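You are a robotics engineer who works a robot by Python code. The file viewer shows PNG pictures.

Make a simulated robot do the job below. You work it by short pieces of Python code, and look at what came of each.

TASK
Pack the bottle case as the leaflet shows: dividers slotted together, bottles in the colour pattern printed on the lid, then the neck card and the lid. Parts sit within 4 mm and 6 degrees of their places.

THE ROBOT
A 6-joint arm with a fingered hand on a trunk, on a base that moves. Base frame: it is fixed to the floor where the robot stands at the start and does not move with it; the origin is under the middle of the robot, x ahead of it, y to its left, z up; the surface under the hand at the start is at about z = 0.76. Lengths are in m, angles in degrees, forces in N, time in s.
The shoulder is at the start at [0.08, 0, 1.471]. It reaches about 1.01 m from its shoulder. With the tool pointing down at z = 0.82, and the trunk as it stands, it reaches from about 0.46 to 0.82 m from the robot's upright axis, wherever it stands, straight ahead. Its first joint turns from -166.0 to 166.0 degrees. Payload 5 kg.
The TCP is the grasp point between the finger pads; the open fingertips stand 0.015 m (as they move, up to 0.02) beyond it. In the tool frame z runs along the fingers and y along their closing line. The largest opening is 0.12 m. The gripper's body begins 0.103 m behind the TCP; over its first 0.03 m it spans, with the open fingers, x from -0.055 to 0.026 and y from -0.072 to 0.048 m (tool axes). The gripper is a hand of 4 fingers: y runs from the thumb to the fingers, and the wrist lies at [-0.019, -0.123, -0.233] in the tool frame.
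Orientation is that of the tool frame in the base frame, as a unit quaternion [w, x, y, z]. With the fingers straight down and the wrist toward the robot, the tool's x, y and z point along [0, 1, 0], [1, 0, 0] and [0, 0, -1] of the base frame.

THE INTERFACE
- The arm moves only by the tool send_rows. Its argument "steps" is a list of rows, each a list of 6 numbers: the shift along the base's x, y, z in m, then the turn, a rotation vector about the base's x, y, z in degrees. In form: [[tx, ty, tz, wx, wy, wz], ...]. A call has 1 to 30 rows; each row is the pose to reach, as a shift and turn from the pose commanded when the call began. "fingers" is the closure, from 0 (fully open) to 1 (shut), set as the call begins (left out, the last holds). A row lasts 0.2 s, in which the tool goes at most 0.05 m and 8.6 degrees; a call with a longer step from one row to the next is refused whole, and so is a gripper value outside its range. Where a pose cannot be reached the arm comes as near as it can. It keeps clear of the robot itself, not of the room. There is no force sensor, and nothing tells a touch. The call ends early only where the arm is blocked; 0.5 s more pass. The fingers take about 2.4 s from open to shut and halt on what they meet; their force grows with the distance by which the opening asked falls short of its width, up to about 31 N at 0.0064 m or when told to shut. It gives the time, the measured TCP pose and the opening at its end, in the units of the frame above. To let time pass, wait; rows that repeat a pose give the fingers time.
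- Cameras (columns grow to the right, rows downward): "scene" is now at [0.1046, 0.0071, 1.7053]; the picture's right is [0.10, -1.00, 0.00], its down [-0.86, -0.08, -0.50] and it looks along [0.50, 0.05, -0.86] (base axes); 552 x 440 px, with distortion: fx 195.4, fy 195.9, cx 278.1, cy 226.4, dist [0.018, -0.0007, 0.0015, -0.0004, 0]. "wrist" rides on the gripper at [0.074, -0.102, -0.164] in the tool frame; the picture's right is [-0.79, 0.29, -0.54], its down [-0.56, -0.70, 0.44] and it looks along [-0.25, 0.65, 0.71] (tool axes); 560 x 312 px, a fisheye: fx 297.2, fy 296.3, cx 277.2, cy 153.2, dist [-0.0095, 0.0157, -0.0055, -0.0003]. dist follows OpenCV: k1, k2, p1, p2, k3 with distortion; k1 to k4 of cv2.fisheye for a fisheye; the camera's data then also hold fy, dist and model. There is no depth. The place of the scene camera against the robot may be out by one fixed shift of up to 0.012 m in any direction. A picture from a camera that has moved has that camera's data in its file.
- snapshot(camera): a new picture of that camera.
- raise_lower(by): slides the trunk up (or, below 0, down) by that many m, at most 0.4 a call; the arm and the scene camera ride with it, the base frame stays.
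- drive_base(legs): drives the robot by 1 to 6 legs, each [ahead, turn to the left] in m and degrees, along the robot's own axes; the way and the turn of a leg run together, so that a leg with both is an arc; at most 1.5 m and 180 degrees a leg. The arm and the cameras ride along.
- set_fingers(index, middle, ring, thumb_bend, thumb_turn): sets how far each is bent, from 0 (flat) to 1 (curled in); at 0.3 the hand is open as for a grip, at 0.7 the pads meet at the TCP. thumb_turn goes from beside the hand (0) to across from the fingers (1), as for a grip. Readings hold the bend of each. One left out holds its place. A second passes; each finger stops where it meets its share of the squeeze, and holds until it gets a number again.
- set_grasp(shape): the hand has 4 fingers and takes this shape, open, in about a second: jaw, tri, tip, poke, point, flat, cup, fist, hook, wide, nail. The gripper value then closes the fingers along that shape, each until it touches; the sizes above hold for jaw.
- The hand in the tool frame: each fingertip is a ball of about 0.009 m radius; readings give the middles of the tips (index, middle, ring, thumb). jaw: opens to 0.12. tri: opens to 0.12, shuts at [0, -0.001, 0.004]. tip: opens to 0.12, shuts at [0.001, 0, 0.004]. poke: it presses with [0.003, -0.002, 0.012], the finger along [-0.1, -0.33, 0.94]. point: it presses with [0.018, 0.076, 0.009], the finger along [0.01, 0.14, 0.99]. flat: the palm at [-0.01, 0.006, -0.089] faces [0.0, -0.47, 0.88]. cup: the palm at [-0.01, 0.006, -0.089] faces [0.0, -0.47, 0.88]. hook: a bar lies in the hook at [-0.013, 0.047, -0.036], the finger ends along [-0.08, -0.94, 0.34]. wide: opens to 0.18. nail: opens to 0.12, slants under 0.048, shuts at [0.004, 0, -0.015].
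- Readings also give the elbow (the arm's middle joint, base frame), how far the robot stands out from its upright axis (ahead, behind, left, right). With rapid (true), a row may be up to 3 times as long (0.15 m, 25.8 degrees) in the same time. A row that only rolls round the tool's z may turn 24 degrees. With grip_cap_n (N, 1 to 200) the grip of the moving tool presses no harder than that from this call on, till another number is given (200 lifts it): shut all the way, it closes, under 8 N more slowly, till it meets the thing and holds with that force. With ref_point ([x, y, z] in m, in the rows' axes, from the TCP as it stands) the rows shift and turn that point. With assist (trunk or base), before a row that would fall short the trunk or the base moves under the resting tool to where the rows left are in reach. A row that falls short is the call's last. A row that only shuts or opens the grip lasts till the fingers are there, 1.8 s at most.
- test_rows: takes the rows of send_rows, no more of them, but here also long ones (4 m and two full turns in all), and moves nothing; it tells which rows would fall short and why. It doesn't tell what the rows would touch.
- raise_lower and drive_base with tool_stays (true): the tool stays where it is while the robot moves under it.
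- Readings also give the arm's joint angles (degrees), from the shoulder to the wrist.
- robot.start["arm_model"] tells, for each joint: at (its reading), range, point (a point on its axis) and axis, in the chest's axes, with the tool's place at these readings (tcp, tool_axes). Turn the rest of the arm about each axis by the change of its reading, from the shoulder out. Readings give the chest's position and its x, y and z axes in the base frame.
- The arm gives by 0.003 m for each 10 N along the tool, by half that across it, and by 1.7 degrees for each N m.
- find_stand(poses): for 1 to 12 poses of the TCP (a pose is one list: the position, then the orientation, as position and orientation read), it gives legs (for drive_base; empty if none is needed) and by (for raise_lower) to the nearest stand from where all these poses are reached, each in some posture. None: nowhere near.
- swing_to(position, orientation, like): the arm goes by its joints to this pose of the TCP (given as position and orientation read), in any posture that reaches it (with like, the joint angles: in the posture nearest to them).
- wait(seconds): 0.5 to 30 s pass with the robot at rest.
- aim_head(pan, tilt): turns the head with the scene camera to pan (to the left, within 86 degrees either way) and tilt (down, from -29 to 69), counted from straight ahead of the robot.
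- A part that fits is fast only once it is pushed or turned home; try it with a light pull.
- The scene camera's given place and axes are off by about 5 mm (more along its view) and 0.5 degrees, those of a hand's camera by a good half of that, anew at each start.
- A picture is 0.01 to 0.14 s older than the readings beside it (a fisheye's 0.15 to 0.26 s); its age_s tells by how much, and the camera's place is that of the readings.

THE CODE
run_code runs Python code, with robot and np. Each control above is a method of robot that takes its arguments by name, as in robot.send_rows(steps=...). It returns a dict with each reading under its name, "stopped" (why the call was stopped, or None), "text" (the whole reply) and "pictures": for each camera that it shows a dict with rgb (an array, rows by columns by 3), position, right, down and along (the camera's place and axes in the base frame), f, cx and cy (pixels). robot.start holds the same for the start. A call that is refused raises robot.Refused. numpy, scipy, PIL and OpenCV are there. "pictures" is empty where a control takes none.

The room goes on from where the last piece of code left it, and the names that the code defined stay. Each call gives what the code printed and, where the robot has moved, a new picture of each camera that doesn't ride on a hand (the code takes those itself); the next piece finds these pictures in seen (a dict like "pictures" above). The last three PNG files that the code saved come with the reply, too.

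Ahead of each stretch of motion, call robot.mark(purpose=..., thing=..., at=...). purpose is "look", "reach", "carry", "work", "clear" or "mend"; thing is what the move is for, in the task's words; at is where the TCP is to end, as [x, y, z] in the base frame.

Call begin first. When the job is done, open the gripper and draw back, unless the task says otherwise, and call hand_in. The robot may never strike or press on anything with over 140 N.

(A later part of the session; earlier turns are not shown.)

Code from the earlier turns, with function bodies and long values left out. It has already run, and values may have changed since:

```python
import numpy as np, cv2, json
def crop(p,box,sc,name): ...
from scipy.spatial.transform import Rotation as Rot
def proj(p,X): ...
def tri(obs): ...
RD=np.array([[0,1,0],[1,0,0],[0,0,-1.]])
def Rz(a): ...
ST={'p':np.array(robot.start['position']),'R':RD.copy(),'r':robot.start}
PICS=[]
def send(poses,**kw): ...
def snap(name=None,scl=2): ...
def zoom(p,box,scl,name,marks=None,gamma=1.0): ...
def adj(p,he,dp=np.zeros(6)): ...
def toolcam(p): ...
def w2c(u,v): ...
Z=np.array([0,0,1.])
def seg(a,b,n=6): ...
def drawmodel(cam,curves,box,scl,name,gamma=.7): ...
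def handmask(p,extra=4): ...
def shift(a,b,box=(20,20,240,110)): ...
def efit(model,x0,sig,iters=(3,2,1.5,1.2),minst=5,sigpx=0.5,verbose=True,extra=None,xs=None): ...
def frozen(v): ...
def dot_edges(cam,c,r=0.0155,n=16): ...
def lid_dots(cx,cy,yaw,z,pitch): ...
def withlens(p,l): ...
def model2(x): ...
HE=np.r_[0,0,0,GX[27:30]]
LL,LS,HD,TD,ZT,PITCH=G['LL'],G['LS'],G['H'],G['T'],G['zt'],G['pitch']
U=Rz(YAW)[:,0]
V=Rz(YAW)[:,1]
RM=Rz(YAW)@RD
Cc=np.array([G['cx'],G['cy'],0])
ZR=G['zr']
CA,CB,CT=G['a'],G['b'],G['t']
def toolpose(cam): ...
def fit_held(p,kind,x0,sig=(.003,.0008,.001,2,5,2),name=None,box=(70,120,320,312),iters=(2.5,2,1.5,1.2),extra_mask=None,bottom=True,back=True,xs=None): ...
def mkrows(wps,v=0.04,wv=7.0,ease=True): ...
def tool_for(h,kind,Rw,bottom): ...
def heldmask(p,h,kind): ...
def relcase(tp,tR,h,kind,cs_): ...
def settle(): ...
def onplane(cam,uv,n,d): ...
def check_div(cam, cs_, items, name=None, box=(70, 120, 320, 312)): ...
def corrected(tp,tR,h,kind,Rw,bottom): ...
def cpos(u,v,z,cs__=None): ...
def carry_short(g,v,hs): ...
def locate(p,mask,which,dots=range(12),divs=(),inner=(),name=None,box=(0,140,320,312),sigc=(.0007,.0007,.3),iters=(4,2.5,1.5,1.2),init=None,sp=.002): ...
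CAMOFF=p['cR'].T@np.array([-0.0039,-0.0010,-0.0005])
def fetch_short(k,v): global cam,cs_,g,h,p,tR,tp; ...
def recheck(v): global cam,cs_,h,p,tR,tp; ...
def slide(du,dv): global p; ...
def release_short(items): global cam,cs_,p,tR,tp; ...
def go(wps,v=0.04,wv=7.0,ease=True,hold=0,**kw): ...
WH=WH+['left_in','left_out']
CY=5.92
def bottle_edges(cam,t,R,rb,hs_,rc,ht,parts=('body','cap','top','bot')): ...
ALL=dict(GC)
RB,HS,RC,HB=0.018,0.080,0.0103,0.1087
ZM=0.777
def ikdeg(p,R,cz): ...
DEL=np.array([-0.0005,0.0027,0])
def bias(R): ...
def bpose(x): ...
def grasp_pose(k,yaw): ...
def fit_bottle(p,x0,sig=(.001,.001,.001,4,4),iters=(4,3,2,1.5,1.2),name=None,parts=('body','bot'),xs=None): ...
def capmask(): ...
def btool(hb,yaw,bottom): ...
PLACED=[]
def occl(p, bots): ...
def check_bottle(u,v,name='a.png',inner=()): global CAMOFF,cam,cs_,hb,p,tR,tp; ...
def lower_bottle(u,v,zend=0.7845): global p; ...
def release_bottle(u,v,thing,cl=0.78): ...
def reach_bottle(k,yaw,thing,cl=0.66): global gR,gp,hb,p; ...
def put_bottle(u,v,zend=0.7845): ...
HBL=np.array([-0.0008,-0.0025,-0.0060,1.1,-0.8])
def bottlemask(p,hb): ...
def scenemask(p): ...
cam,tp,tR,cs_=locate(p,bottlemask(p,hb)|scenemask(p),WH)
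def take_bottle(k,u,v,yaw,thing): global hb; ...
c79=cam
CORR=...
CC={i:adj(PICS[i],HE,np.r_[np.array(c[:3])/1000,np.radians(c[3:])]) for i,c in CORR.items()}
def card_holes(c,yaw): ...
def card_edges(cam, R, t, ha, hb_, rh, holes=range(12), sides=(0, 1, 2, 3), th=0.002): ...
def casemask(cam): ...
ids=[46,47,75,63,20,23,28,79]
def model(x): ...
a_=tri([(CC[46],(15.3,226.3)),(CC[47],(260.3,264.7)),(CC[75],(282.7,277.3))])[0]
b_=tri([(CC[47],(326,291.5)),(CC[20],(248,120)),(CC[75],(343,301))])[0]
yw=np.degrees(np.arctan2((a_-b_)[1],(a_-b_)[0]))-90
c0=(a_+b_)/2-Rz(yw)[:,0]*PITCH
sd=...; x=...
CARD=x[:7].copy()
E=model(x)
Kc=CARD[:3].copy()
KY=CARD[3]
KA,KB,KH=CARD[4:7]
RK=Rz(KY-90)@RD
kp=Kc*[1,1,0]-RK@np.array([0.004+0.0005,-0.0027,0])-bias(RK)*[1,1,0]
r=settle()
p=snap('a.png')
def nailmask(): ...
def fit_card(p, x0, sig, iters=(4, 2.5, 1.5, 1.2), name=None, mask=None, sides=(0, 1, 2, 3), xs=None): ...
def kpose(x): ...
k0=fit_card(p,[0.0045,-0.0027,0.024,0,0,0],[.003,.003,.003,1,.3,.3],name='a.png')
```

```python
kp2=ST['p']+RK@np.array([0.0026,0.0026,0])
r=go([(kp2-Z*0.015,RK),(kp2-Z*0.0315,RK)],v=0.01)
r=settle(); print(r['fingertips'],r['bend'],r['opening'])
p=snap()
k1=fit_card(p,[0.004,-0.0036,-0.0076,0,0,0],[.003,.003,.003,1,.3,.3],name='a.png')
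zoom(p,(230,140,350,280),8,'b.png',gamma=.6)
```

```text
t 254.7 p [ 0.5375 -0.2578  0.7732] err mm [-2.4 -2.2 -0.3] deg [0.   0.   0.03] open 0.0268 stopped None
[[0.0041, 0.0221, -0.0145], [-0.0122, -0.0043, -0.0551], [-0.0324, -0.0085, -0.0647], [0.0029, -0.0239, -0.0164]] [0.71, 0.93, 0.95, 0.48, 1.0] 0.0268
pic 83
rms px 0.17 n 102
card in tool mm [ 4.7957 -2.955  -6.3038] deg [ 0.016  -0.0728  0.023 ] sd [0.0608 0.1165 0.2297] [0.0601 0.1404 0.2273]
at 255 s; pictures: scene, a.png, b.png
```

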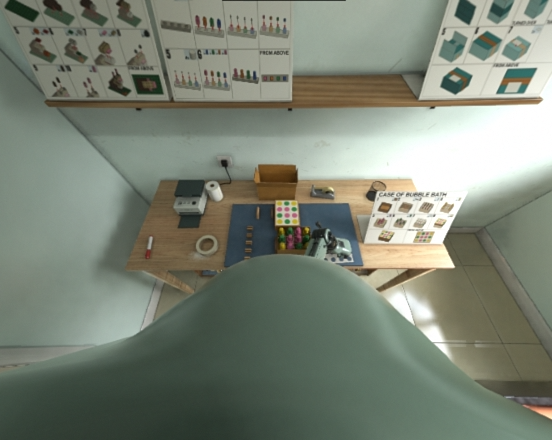

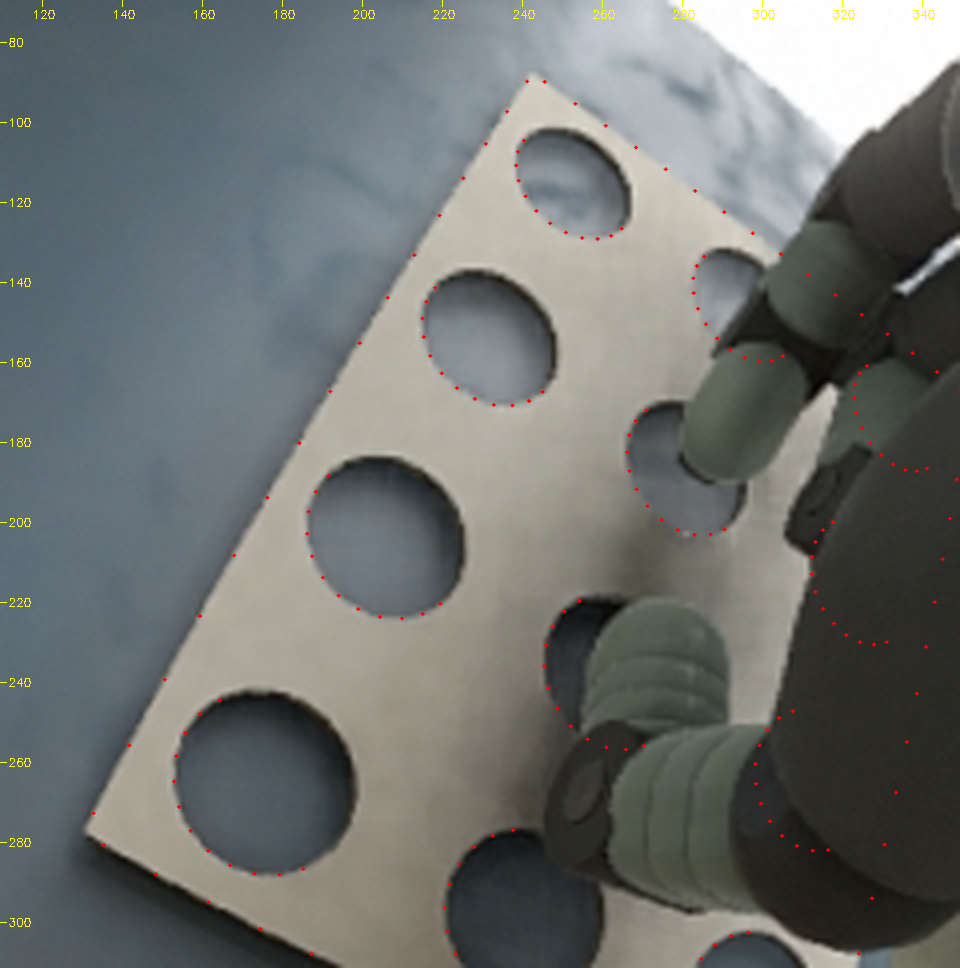

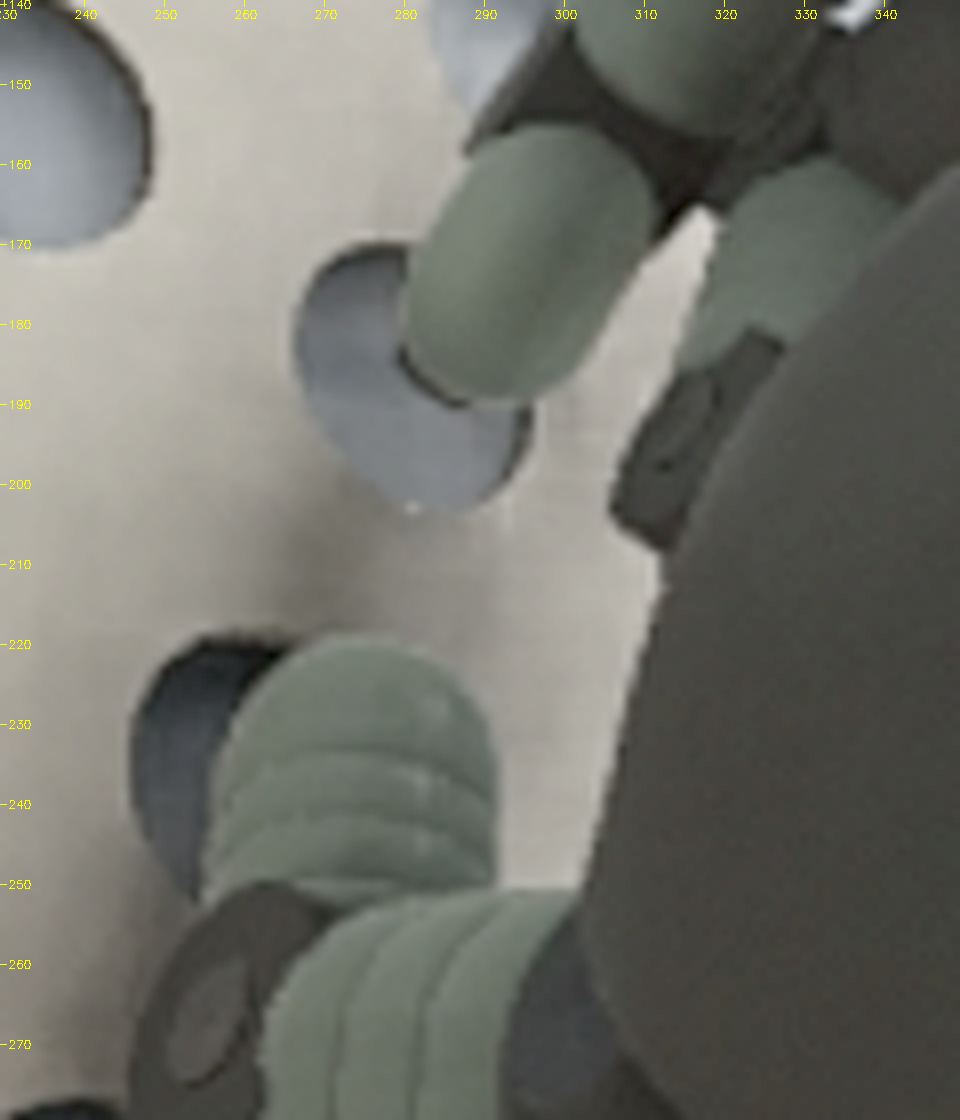

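```python
print(onplane(toolcam(p),[(283,188)],(1,0,0),0.0046)*1000)
r=go([(ST['p']-Z*0.0055+RK@np.array([0.0005,0.0003,0]),RK)],v=0.003,ease=False)
r=settle(); print(r['fingertips'],r['bend'],r['opening'])
p=snap()
k1=fit_card(p,[0.004,-0.0036,-0.011,0,0,0],[.003,.003,.003,1,.3,.3])
zoom(p,(230,140,350,280),8,'b.png',gamma=.6)
```

```text
[[ 4.6    15.2373 -9.2322]]
t 255.8 p [ 0.5395 -0.2569  0.7672] err mm [-0.9 -1.1 -0.8] deg [0.   0.   0.03] open 0.0268 stopped None
[[0.0041, 0.0221, -0.0145], [-0.0122, -0.0043, -0.0551], [-0.0324, -0.0085, -0.0647], [0.0029, -0.0239, -0.0164]] [0.71, 0.93, 0.95, 0.48, 1.0] 0.0268
pic 84
rms px 0.18 n 90
card in tool mm [  3.9904  -2.9003 -12.4727] deg [ 0.005  -0.0311 -0.0412] sd [0.062  0.1212 0.2477] [0.0619 0.1424 0.2431]
at 256 s; pictures: scene, b.png
```

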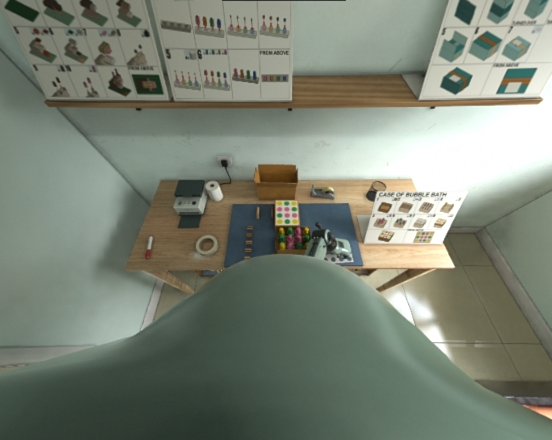

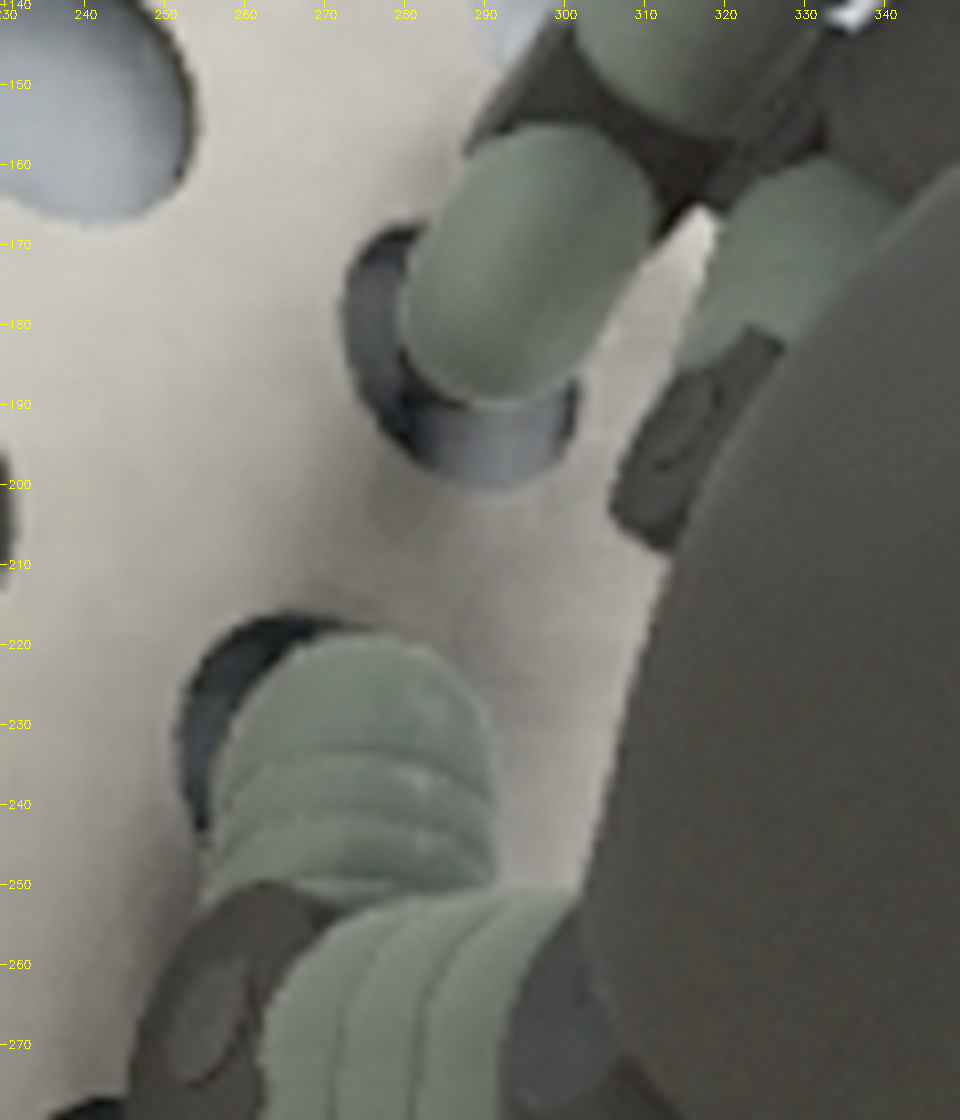

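```python
pprev=p
r=go([(ST['p']-Z*0.0025,RK)],v=0.003,ease=False)
r=settle(); print(r['fingertips'],r['bend'],r['opening'])
p=snap()
k1=fit_card(p,[0.004,-0.003,-0.014,0,0,0],[.003,.003,.003,1,.3,.3])
print('index shift px',shift(pprev,p,(285,150,312,188)),'thumb',shift(pprev,p,(260,222,292,262)))
zoom(p,(230,140,350,280),8,'b.png',gamma=.6)
```

```text
t 256.7 p [ 0.54   -0.2565  0.7665] err mm [-0.4 -0.7  1. ] deg [-0.11 -0.01  0.03] open 0.0271 stopped None
[[0.0041, 0.0221, -0.0145], [-0.0122, -0.0043, -0.0551], [-0.0324, -0.0085, -0.0647], [0.003, -0.0237, -0.0174]] [0.72, 0.93, 0.95, 0.48, 1.0] 0.0275
pic 85
rms px 0.17 n 87
card in tool mm [  4.0857  -3.1961 -13.5078] deg [ 0.0268  0.0205 -0.0022] sd [0.0622 0.1248 0.2558] [0.0622 0.1423 0.2407]
index shift px [0.3334 0.0564] thumb [-0.0605  0.0782]
at 257 s; pictures: scene, b.png
```

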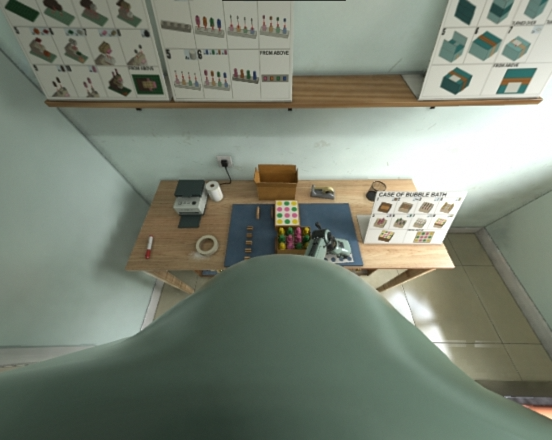

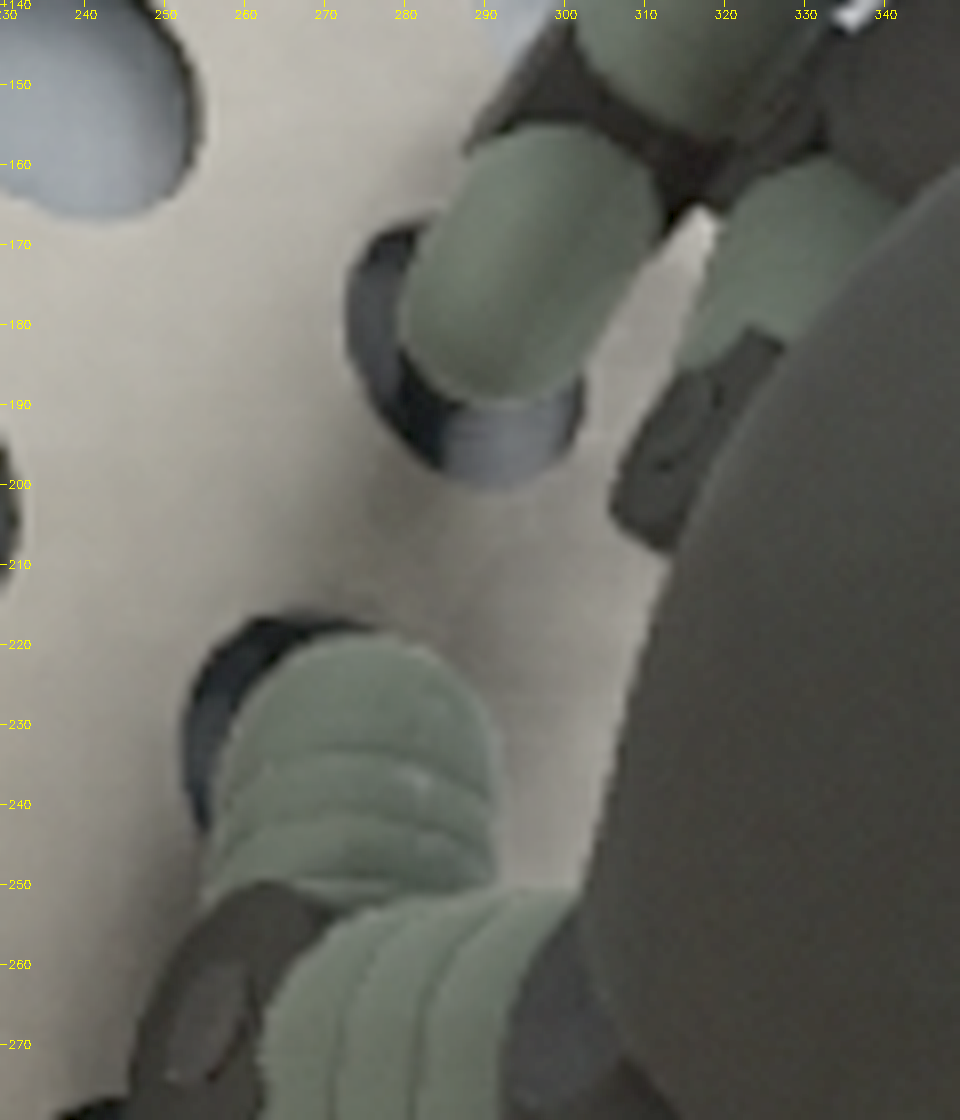

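```python
r=go([(ST['p'],RK)],fingers=1.0,grip_cap_n=5); print(r['fingertips'],r['bend'],r['opening'])
p=snap(); zoom(p,(230,140,350,280),6,'a.png',gamma=.6)
k1=fit_card(p,k1,[.003,.003,.003,2,1,1])
robot.mark(purpose='carry',thing='neck card',at=list(cpos(0,0,0.88)))
r=send([(ST['p']+Z*d,RK) for d in (0.004,0.012,0.018)])
r=settle(); print(r['fingertips'],r['bend'],r['opening'])
p=snap('b.png')
k2=fit_card(p,k1,[.003,.003,.003,2,4,4],name='c.png')
```

```text
t 258.9 p [ 0.5385 -0.2584  0.7668] err mm [-1.9 -2.6  1.3] deg [-0.11 -0.12  0.03] open 0.0098 stopped None
[[0.005, 0.0134, -0.0151], [-0.0121, -0.0038, -0.061], [-0.0331, -0.0077, -0.0706], [0.0034, -0.017, -0.016]] [0.74, 0.96, 0.98, 0.48, 1.0] 0.0098
pic 86
rms px 0.18 n 87
card in tool mm [  3.902   -4.6449 -13.3685] deg [ 0.4087 -0.0613  0.1131] sd [0.0644 0.1304 0.305 ] [0.0626 0.1668 0.3993]
t 260.0 p [ 0.5396 -0.2563  0.7814] err mm [-0.8 -0.5 -2.1] deg [0.   0.   0.03] open 0.0091 stopped None
[[0.0049, 0.013, -0.014], [-0.011, -0.0025, -0.0671], [-0.0333, -0.0065, -0.0766], [0.0034, -0.017, -0.016]] [0.74, 0.99, 1.0, 0.48, 1.0] 0.0091
pic 87
rms px 0.19 n 88
card in tool mm [  3.9857  -5.1329 -13.1992] deg [0.0724 0.0104 0.2105] sd [0.0654 0.1304 0.3019] [0.0644 0.166  0.4314]
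at 261 s; pictures: scene, a.png, b.png, c.png
```

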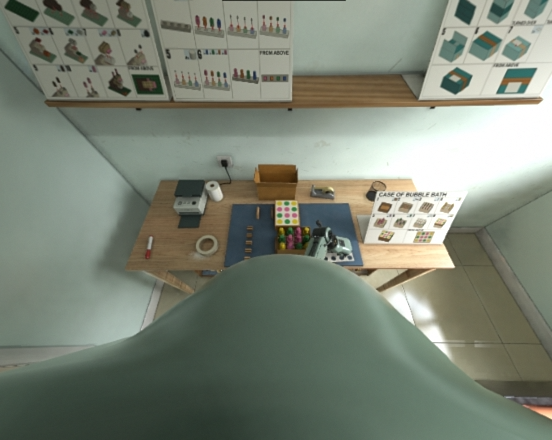

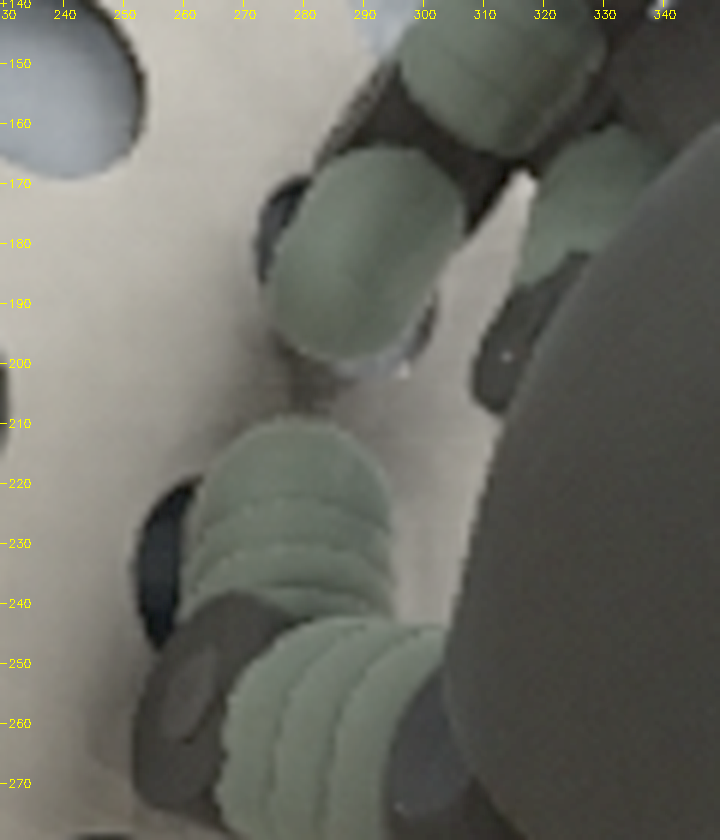

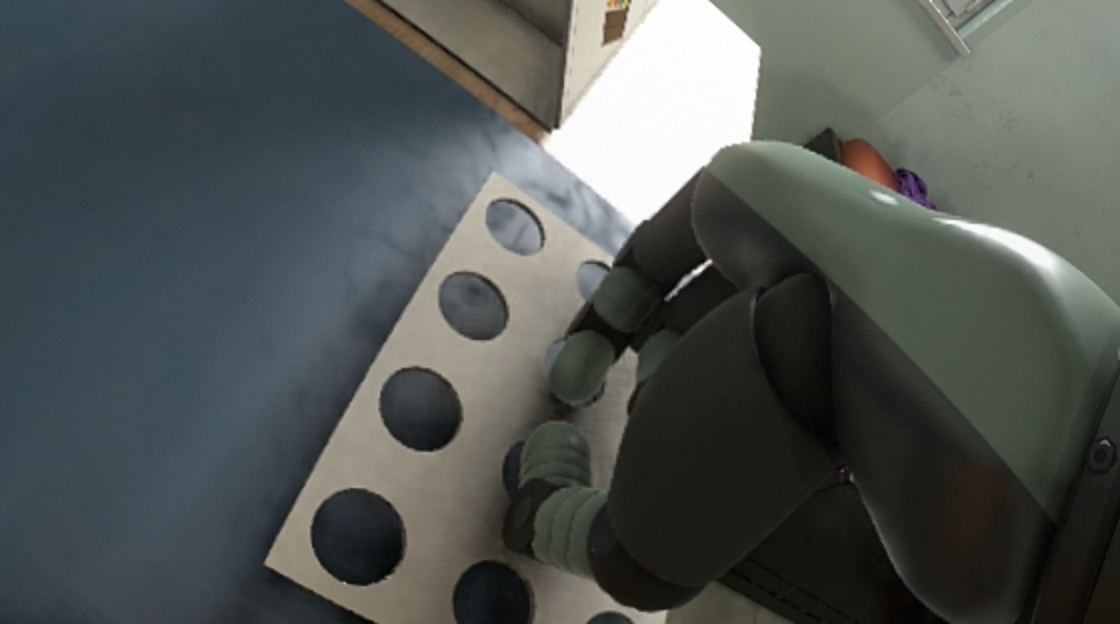

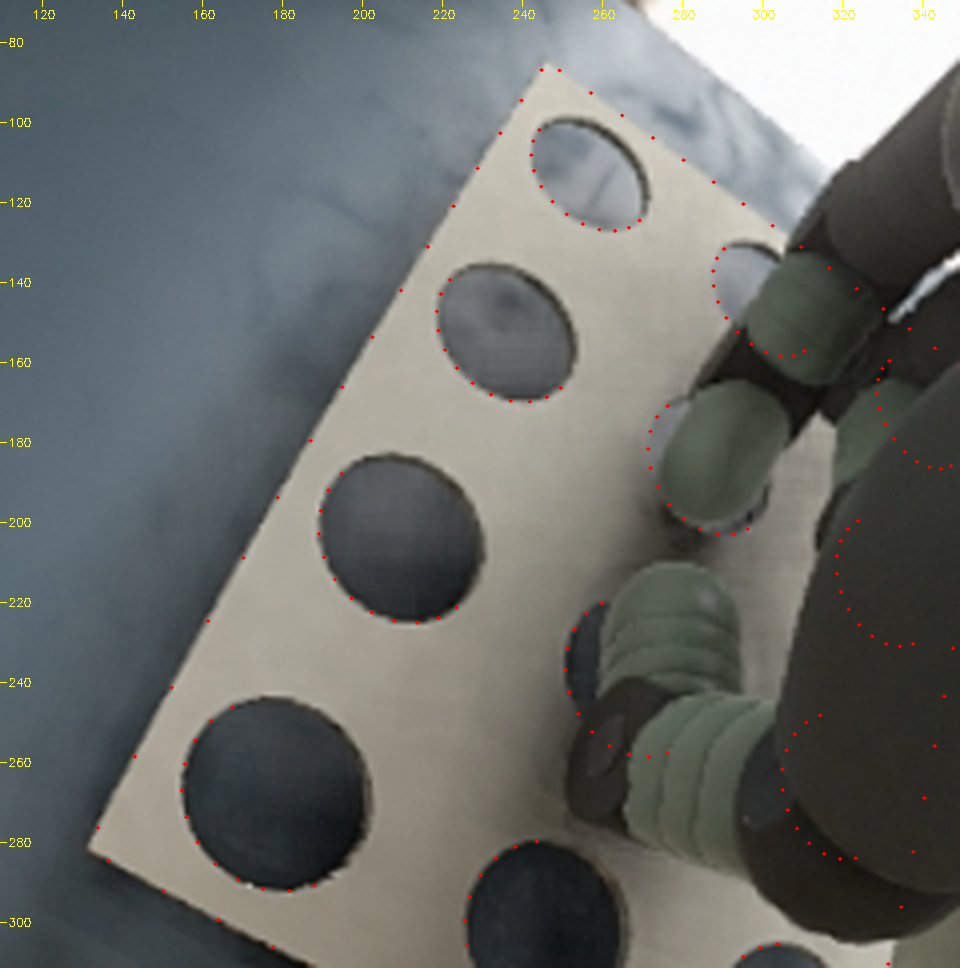

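```python
Cc[:2]=[0.5502,-0.0265]; CY=5.9
def ktool(k,top,yaw):
    Rh,th=kpose(k); R=Rz(yaw)@Rh.T; return top-R@th,R
tp_,tR_=ktool(k2,np.r_[Cc[:2],0.902],CY); print(np.degrees(Rot.from_matrix(tR_@RK.T).as_rotvec()))
tR_=Rz(CY-90-k2[3]*0)@RD; tp_=tp_-bias(tR_)
p0=ST['p']*[1,1,0]
r=go([(p0+Z*0.885,RK),(p0+Z*0.898+0.015*V,RK),(tp_*[1,1,0]+Z*0.898-0.015*V,tR_),(tp_,tR_)],v=0.018)
r=settle(); print(r['fingertips'])
p=snap('b.png')
def cardmask(p,k):
    Rh,th=kpose(k); P=np.vstack([seg((a*KA,-KB,z),(a*KA,KB,z),9) for a in (1,-1) for z in (0,-.003)]+[seg((-KA,b*KB,z),(KA,b*KB,z),9) for b in (1,-1) for z in (0,-.003)])@Rh.T+th
    m=np.zeros((312,560),np.uint8); cv2.fillConvexPoly(m,cv2.convexHull(np.round(proj(toolcam(p),P)).astype(np.int32)),1)
    return cv2.dilate(m,np.ones((5,5),np.uint8))|nailmask()
def check_card():
    global k2,cam,tp,tR,cs_,CAMOFF
    k2=fit_card(p,k2,[.002,.002,.001,2,2,2],name='c.png',iters=(2,1.5,1.2))
    CAMOFF=p['cR'].T@((p['cR']-RM)@DEL+np.array([-.0003,.0008,-.0003]))
    cam,tp,tR,cs_=locate(p,cardmask(p,k2),['far_in','far_out','left_in','left_out'],name='a.png',box=(0,0,320,312),sigc=(.0004,.0004,.15))
    Rh,th=kpose(k2); Rc=Rz(cs_[2]); print('card off mm',Rc.T@(tp+tR@th-cpos(0,0,0))*1000,'deg',np.degrees(Rot.from_matrix(Rc.T@tR@Rh).as_rotvec()))
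check_card()
```

```text
[ 0.0169 -0.2101 -3.2001]
t 265.2 p [ 0.5496 -0.0315  0.8877] err mm [-1.9 -3.2 -3.1] deg [-0.22 -0.13  0.06] open 0.0091 stopped None
[[0.0049, 0.013, -0.014], [-0.011, -0.0025, -0.0671], [-0.0333, -0.0065, -0.0766], [0.0034, -0.017, -0.016]]
pic 88
rms px 0.25 n 88
card in tool mm [  4.0919  -5.1882 -13.268 ] deg [ 0.2874 -0.1718  1.3104] sd [0.0659 0.1254 0.284 ] [0.066  0.164  0.3904]
rms px 0.37 n 174
cam corr [-4.6366 -1.0617 -0.3472] [0.043  0.0216 0.194 ] case [ 0.5505 -0.0262  5.8139] d [0.3279 0.3189] tool-cmd [-6.1553 -3.054  -3.1658] [-0.0471 -0.1104  0.0786]
card off mm [ -1.6661   0.601  900.8916] deg [-0.2288  1.2058  0.4532]
at 266 s; pictures: scene, b.png, c.png, a.png
```

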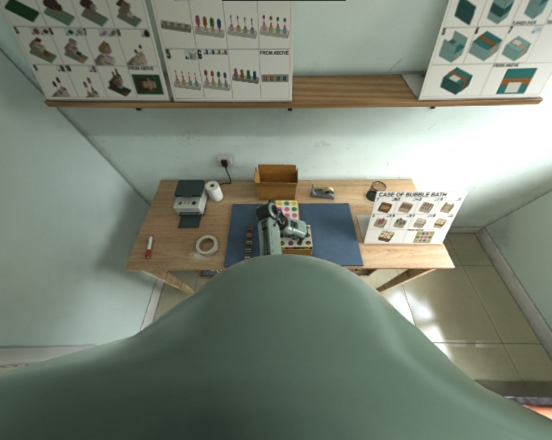

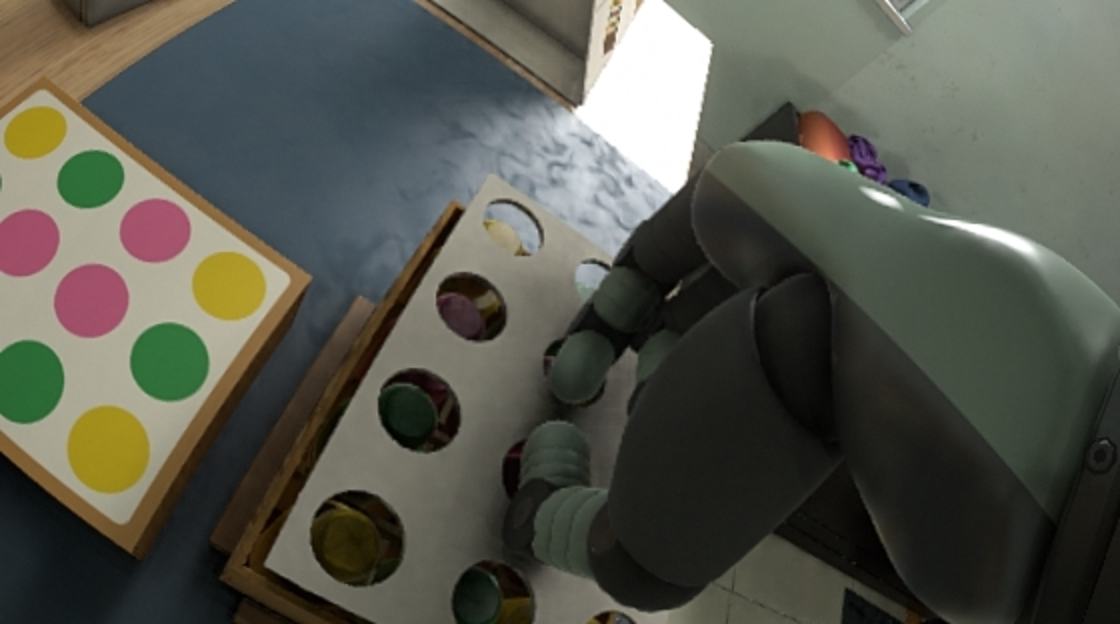

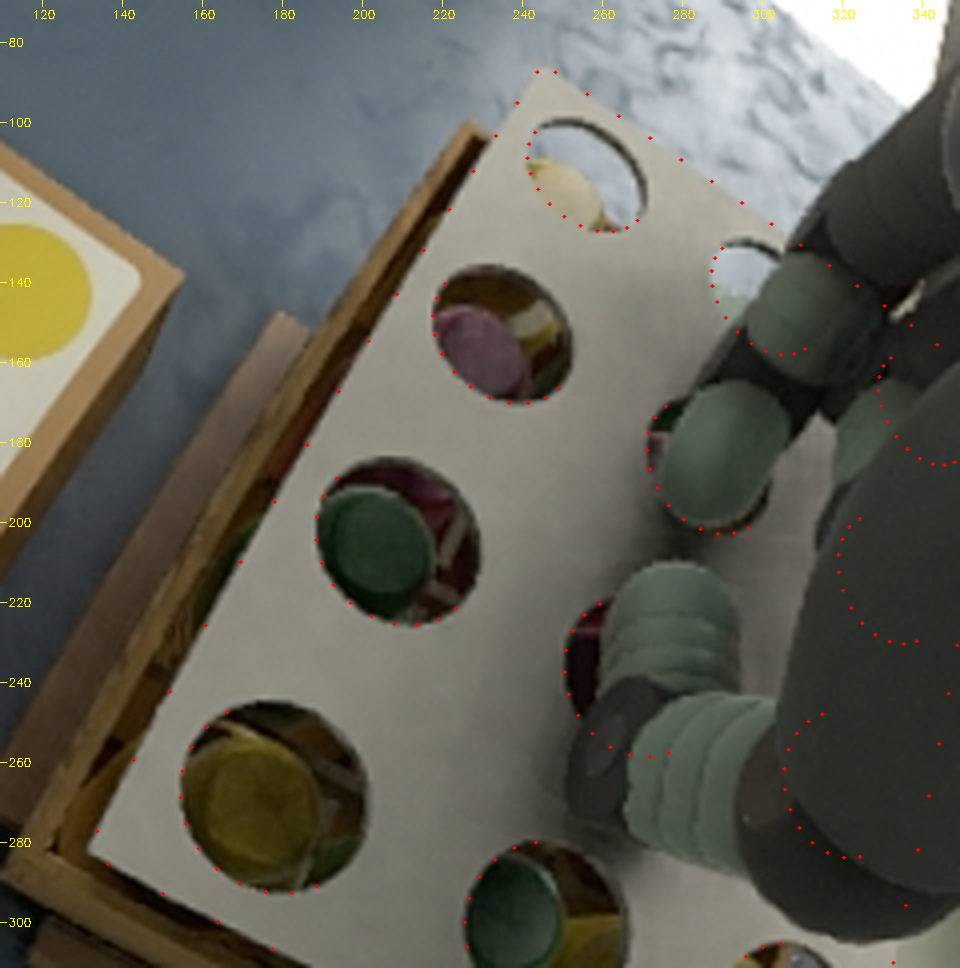

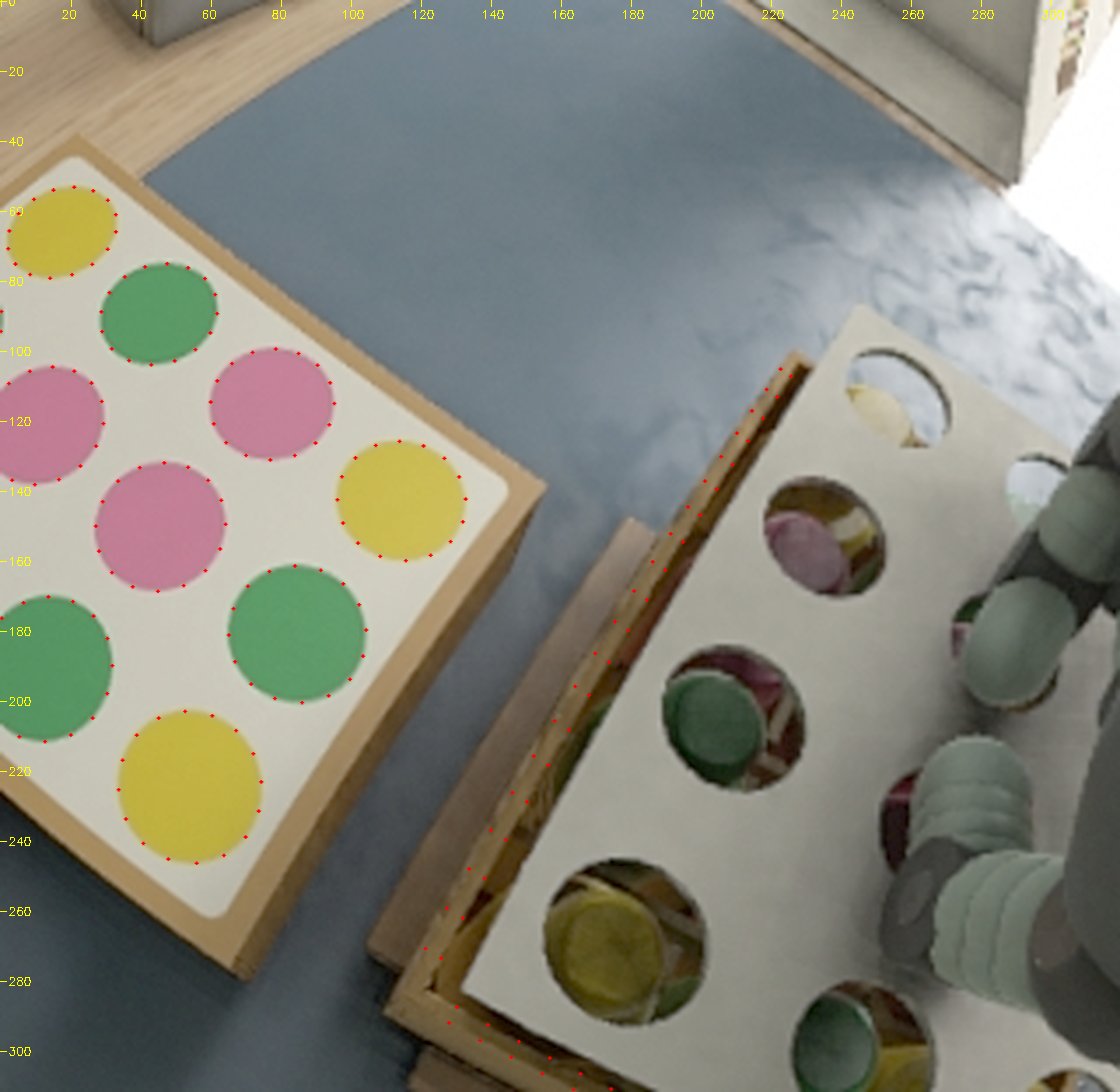

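```python
c81,_,_,cs81=locate(PICS[81],handmask(PICS[81])|scenemask(PICS[81]),WH)
def circ(cam,c,r,a0=-np.pi,a1=np.pi,n=14):
    a=np.linspace(a0,a1,n); return (cam,c+r*np.c_[np.cos(a),np.sin(a),0*a],'mag')
c79['mask']=bottlemask(PICS[79],HBL); c81['mask']=handmask(PICS[81]); CC[75]['mask']=bottlemask(PICS[75],HBL)
def model(x):
    E=[]
    for cm in (c79,c81,CC[75]):
        for n,(u_,v_) in enumerate(PLACED):
            if (u_,v_)==(0,-1.5) and cm is not c81: continue
            if (u_,v_) in((-1,-0.5),) and cm is CC[75]: continue
            E+=bottle_edges(cm,cpos(u_*PITCH+x[1+2*n],v_*PITCH+x[2+2*n],x[0]-HB,[Cc[0],Cc[1],CY]),np.eye(3),RB,HS,RC,HB,('top','cap'))
    return E
x,sd,res=efit(model,[0.8903]+[0]*24,[.002]+[.0012]*24,iters=(2.5,1.5,1.2))
print(x[0],sd[0]); 
for n,c_ in enumerate(PLACED): print(c_,np.round(x[1+2*n:3+2*n]*1000,1))
print(x[1:].reshape(-1,2).mean(0)*1000)
```

```text
rms px 0.18 n 263
cam corr [-3.0344 -0.5579 -4.0225] [0.0582 0.0112 0.1043] case [ 0.5503 -0.0264  5.9445] d [0.0985 0.0789] tool-cmd [-4.805  -1.8408 -5.6301] [-0.0844 -0.1375  0.101 ]
rms px 0.46 n 361
0.8895975501588084 0.00022939778507103813
(-1, 1.5) [ 0.6 -0.6]
(1, 1.5) [-1.1  2. ]
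(1, -1.5) [-0.7  0.3]
(-1, -1.5) [-1.5  0.4]
(1, -0.5) [-1.   0.2]
(0, -0.5) [-0.8 -0. ]
(0, 0.5) [-0.9 -0.2]
(-1, 0.5) [-0.3  0.2]
(0, 1.5) [ 0.1 -0.7]
(1, 0.5) [-0.4 -1.1]
(-1, -0.5) [-0.8 -1.4]
(0, -1.5) [-0.5  0.3]
[-0.6052 -0.0535]
at 266 s; pictures: none, as the robot has not moved
```

```python
def card_correct(z,du=-0.0002,dv=0.0):
    dp,dR=ktool(k2,cpos(du,dv,z),cs_[2]); return ST['p']+dp-tp,dR@tR.T@ST['R']
pb,Rb=card_correct(0.8945)
r=go([(pb,Rb)],v=0.005)
r=settle(); print(r['fingertips'])
p=snap(); check_card()
```

```text
t 266.8 p [ 0.5522 -0.0304  0.883 ] err mm [-1.  -1.8 -1.3] deg [-0.06  0.04  0.17] open 0.0091 stopped None
[[0.0049, 0.013, -0.014], [-0.011, -0.0025, -0.0671], [-0.0333, -0.0065, -0.0766], [0.0034, -0.017, -0.016]]
pic 89
rms px 0.22 n 89
card in tool mm [  4.1048  -5.1948 -13.328 ] deg [ 0.2826 -0.1062  1.3587] sd [0.0644 0.1246 0.283 ] [0.0636 0.1574 0.3784]
rms px 0.28 n 162
cam corr [-5.2141 -1.6384 -0.2994] [ 0.0361 -0.0591  0.1878] case [ 0.5504 -0.0259  5.3207] d [0.2141 0.5546] tool-cmd [-5.8663 -2.5822 -2.882 ] [ 0.1405 -0.0908  0.2067]
card off mm [  0.2234   0.1662 894.8611] deg [0.2566 0.0496 0.6186]
at 267 s; pictures: scene, c.png, a.png
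```

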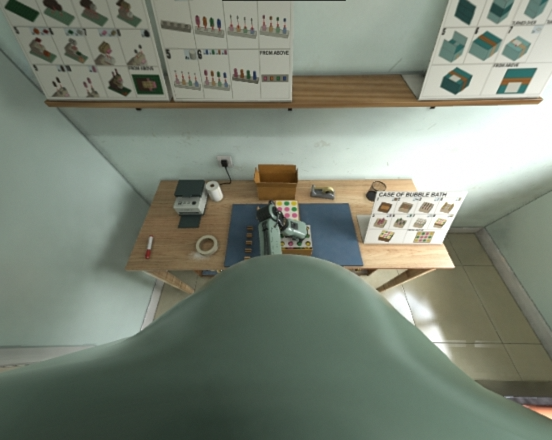

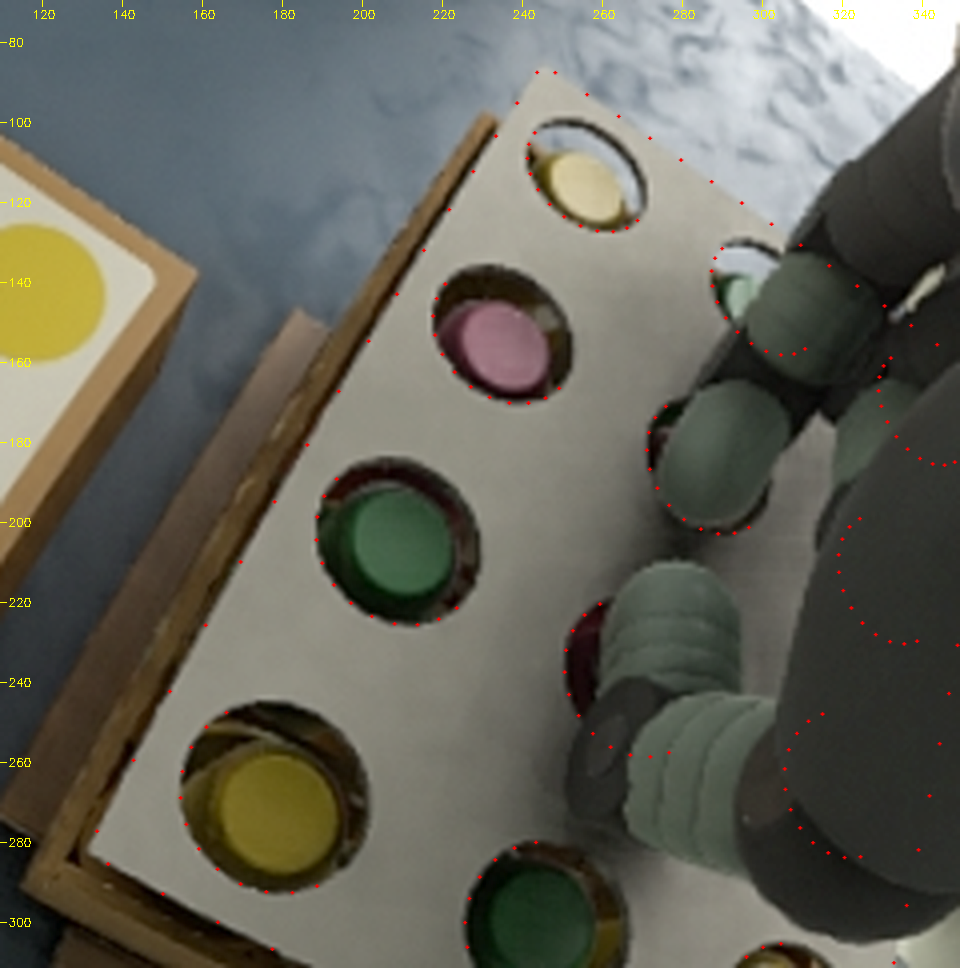

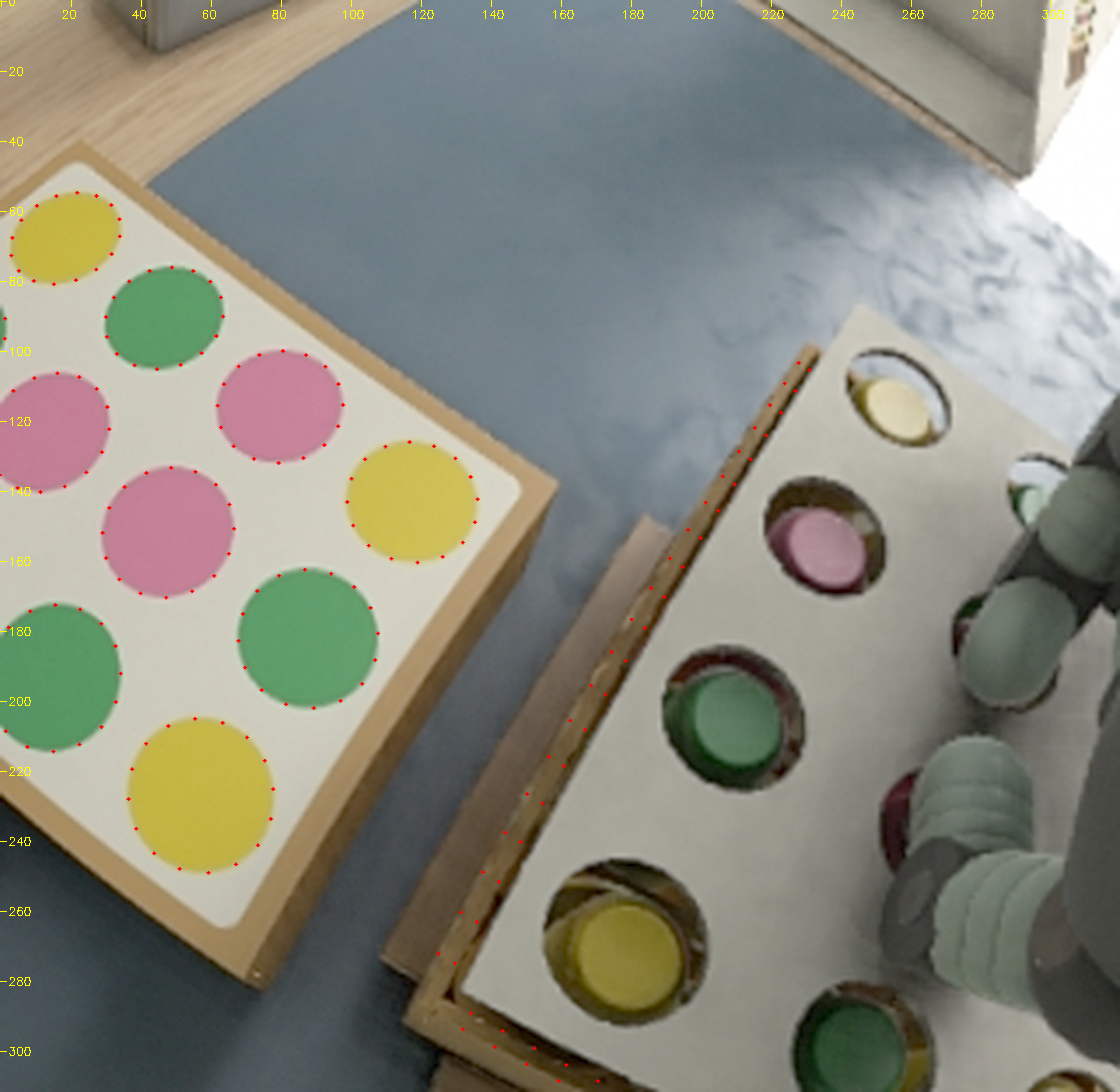

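```python
for wh in (['left_in','left_out'],[]):
    cam,tp,tR,cs_=locate(p,cardmask(p,k2),wh,sigc=(.0001,.0001,.02))
    Rh,th=kpose(k2); Rc=Rz(cs_[2]); print('card off mm',Rc.T@(tp+tR@th-cpos(0,0,0))*1000,'deg',np.degrees(Rot.from_matrix(Rc.T@tR@Rh).as_rotvec()))
a=np.linspace(0,2*np.pi,30)
curves=[cpos(u_*PITCH,v_*PITCH,0.8896)+0.0085*np.c_[np.cos(a),np.sin(a),0*a] for u_,v_ in PLACED]
curves+=[seg(cpos(s1_*(CA+t_),-CB-t_,ZR),cpos(s1_*(CA+t_),CB+t_,ZR),30) for s1_ in (1,) for t_ in (0,CT)]+[seg(cpos(-CA-t_,CB+t_,ZR),cpos(CA+t_,CB+t_,ZR),30) for t_ in (0,CT)]
drawmodel(cam,curves,(110,80,300,312),4.5,'a.png',gamma=.6)
```

```text
rms px 0.16 n 140
cam corr [-5.1594 -1.7518 -0.2957] [ 0.0586 -0.0501  0.1909] case [ 0.5502 -0.0264  5.9013] d [-0.0052  0.0592] tool-cmd [-5.8321 -2.6337 -2.9108] [ 0.1629 -0.0818  0.2097]
card off mm [  0.5242   0.5741 894.834 ] deg [0.2801 0.055  0.041 ]
rms px 0.15 n 135
cam corr [-5.0626 -1.4212 -0.2673] [ 0.0042 -0.032   0.1425] case [ 0.5502 -0.0265  5.9   ] d [0. 0.] tool-cmd [-5.8782 -2.4101 -2.7616] [ 0.1086 -0.0637  0.1614]
card off mm [  0.512    0.8697 894.9769] deg [ 0.2279  0.0784 -0.0061]
at 267 s; pictures: a.png
```

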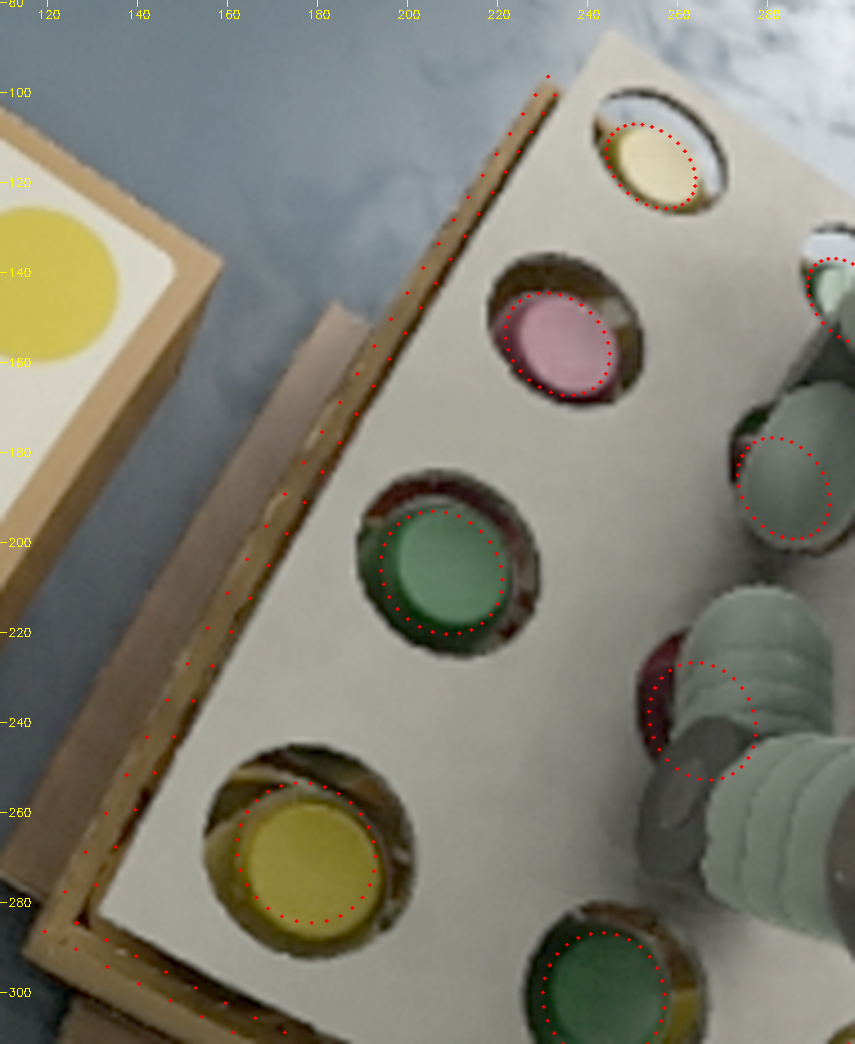

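```python
r=go([(ST['p']-0.0006*U-0.0006*V-Z*0.0015,None)],v=0.003,ease=False,hold=1)
robot.mark(purpose='clear',thing='neck card',at=list(ST['p']+Z*0.045))
r=go([(ST['p'],None)],fingers=0.78); print(r['fingertips'])
p=snap('b.png')
r=go([(ST['p']+Z*0.045,None)],v=0.018)
r=settle(); p=snap('a.png')
```

```text
t 267.9 p [ 0.5505 -0.0304  0.882 ] err mm [-2.2 -1.1 -0.8] deg [-0.06 -0.07  0.17] open 0.0092 stopped None
t 269.4 p [ 0.5506 -0.0301  0.8823] err mm [-2.1 -0.8 -0.5] deg [-0.17 -0.08  0.17] open 0.0321 stopped None
[[0.0029, 0.0265, -0.016], [-0.0119, -0.0036, -0.056], [-0.0322, -0.0081, -0.0664], [0.003, -0.0228, -0.0168]]
pic 90
t 270.8 p [ 0.5493 -0.031   0.9262] err mm [-3.4 -1.7 -1.6] deg [-0.06 -0.07  0.17] open 0.0263 stopped None
pic 91
at 271 s; pictures: scene, b.png, a.png
```

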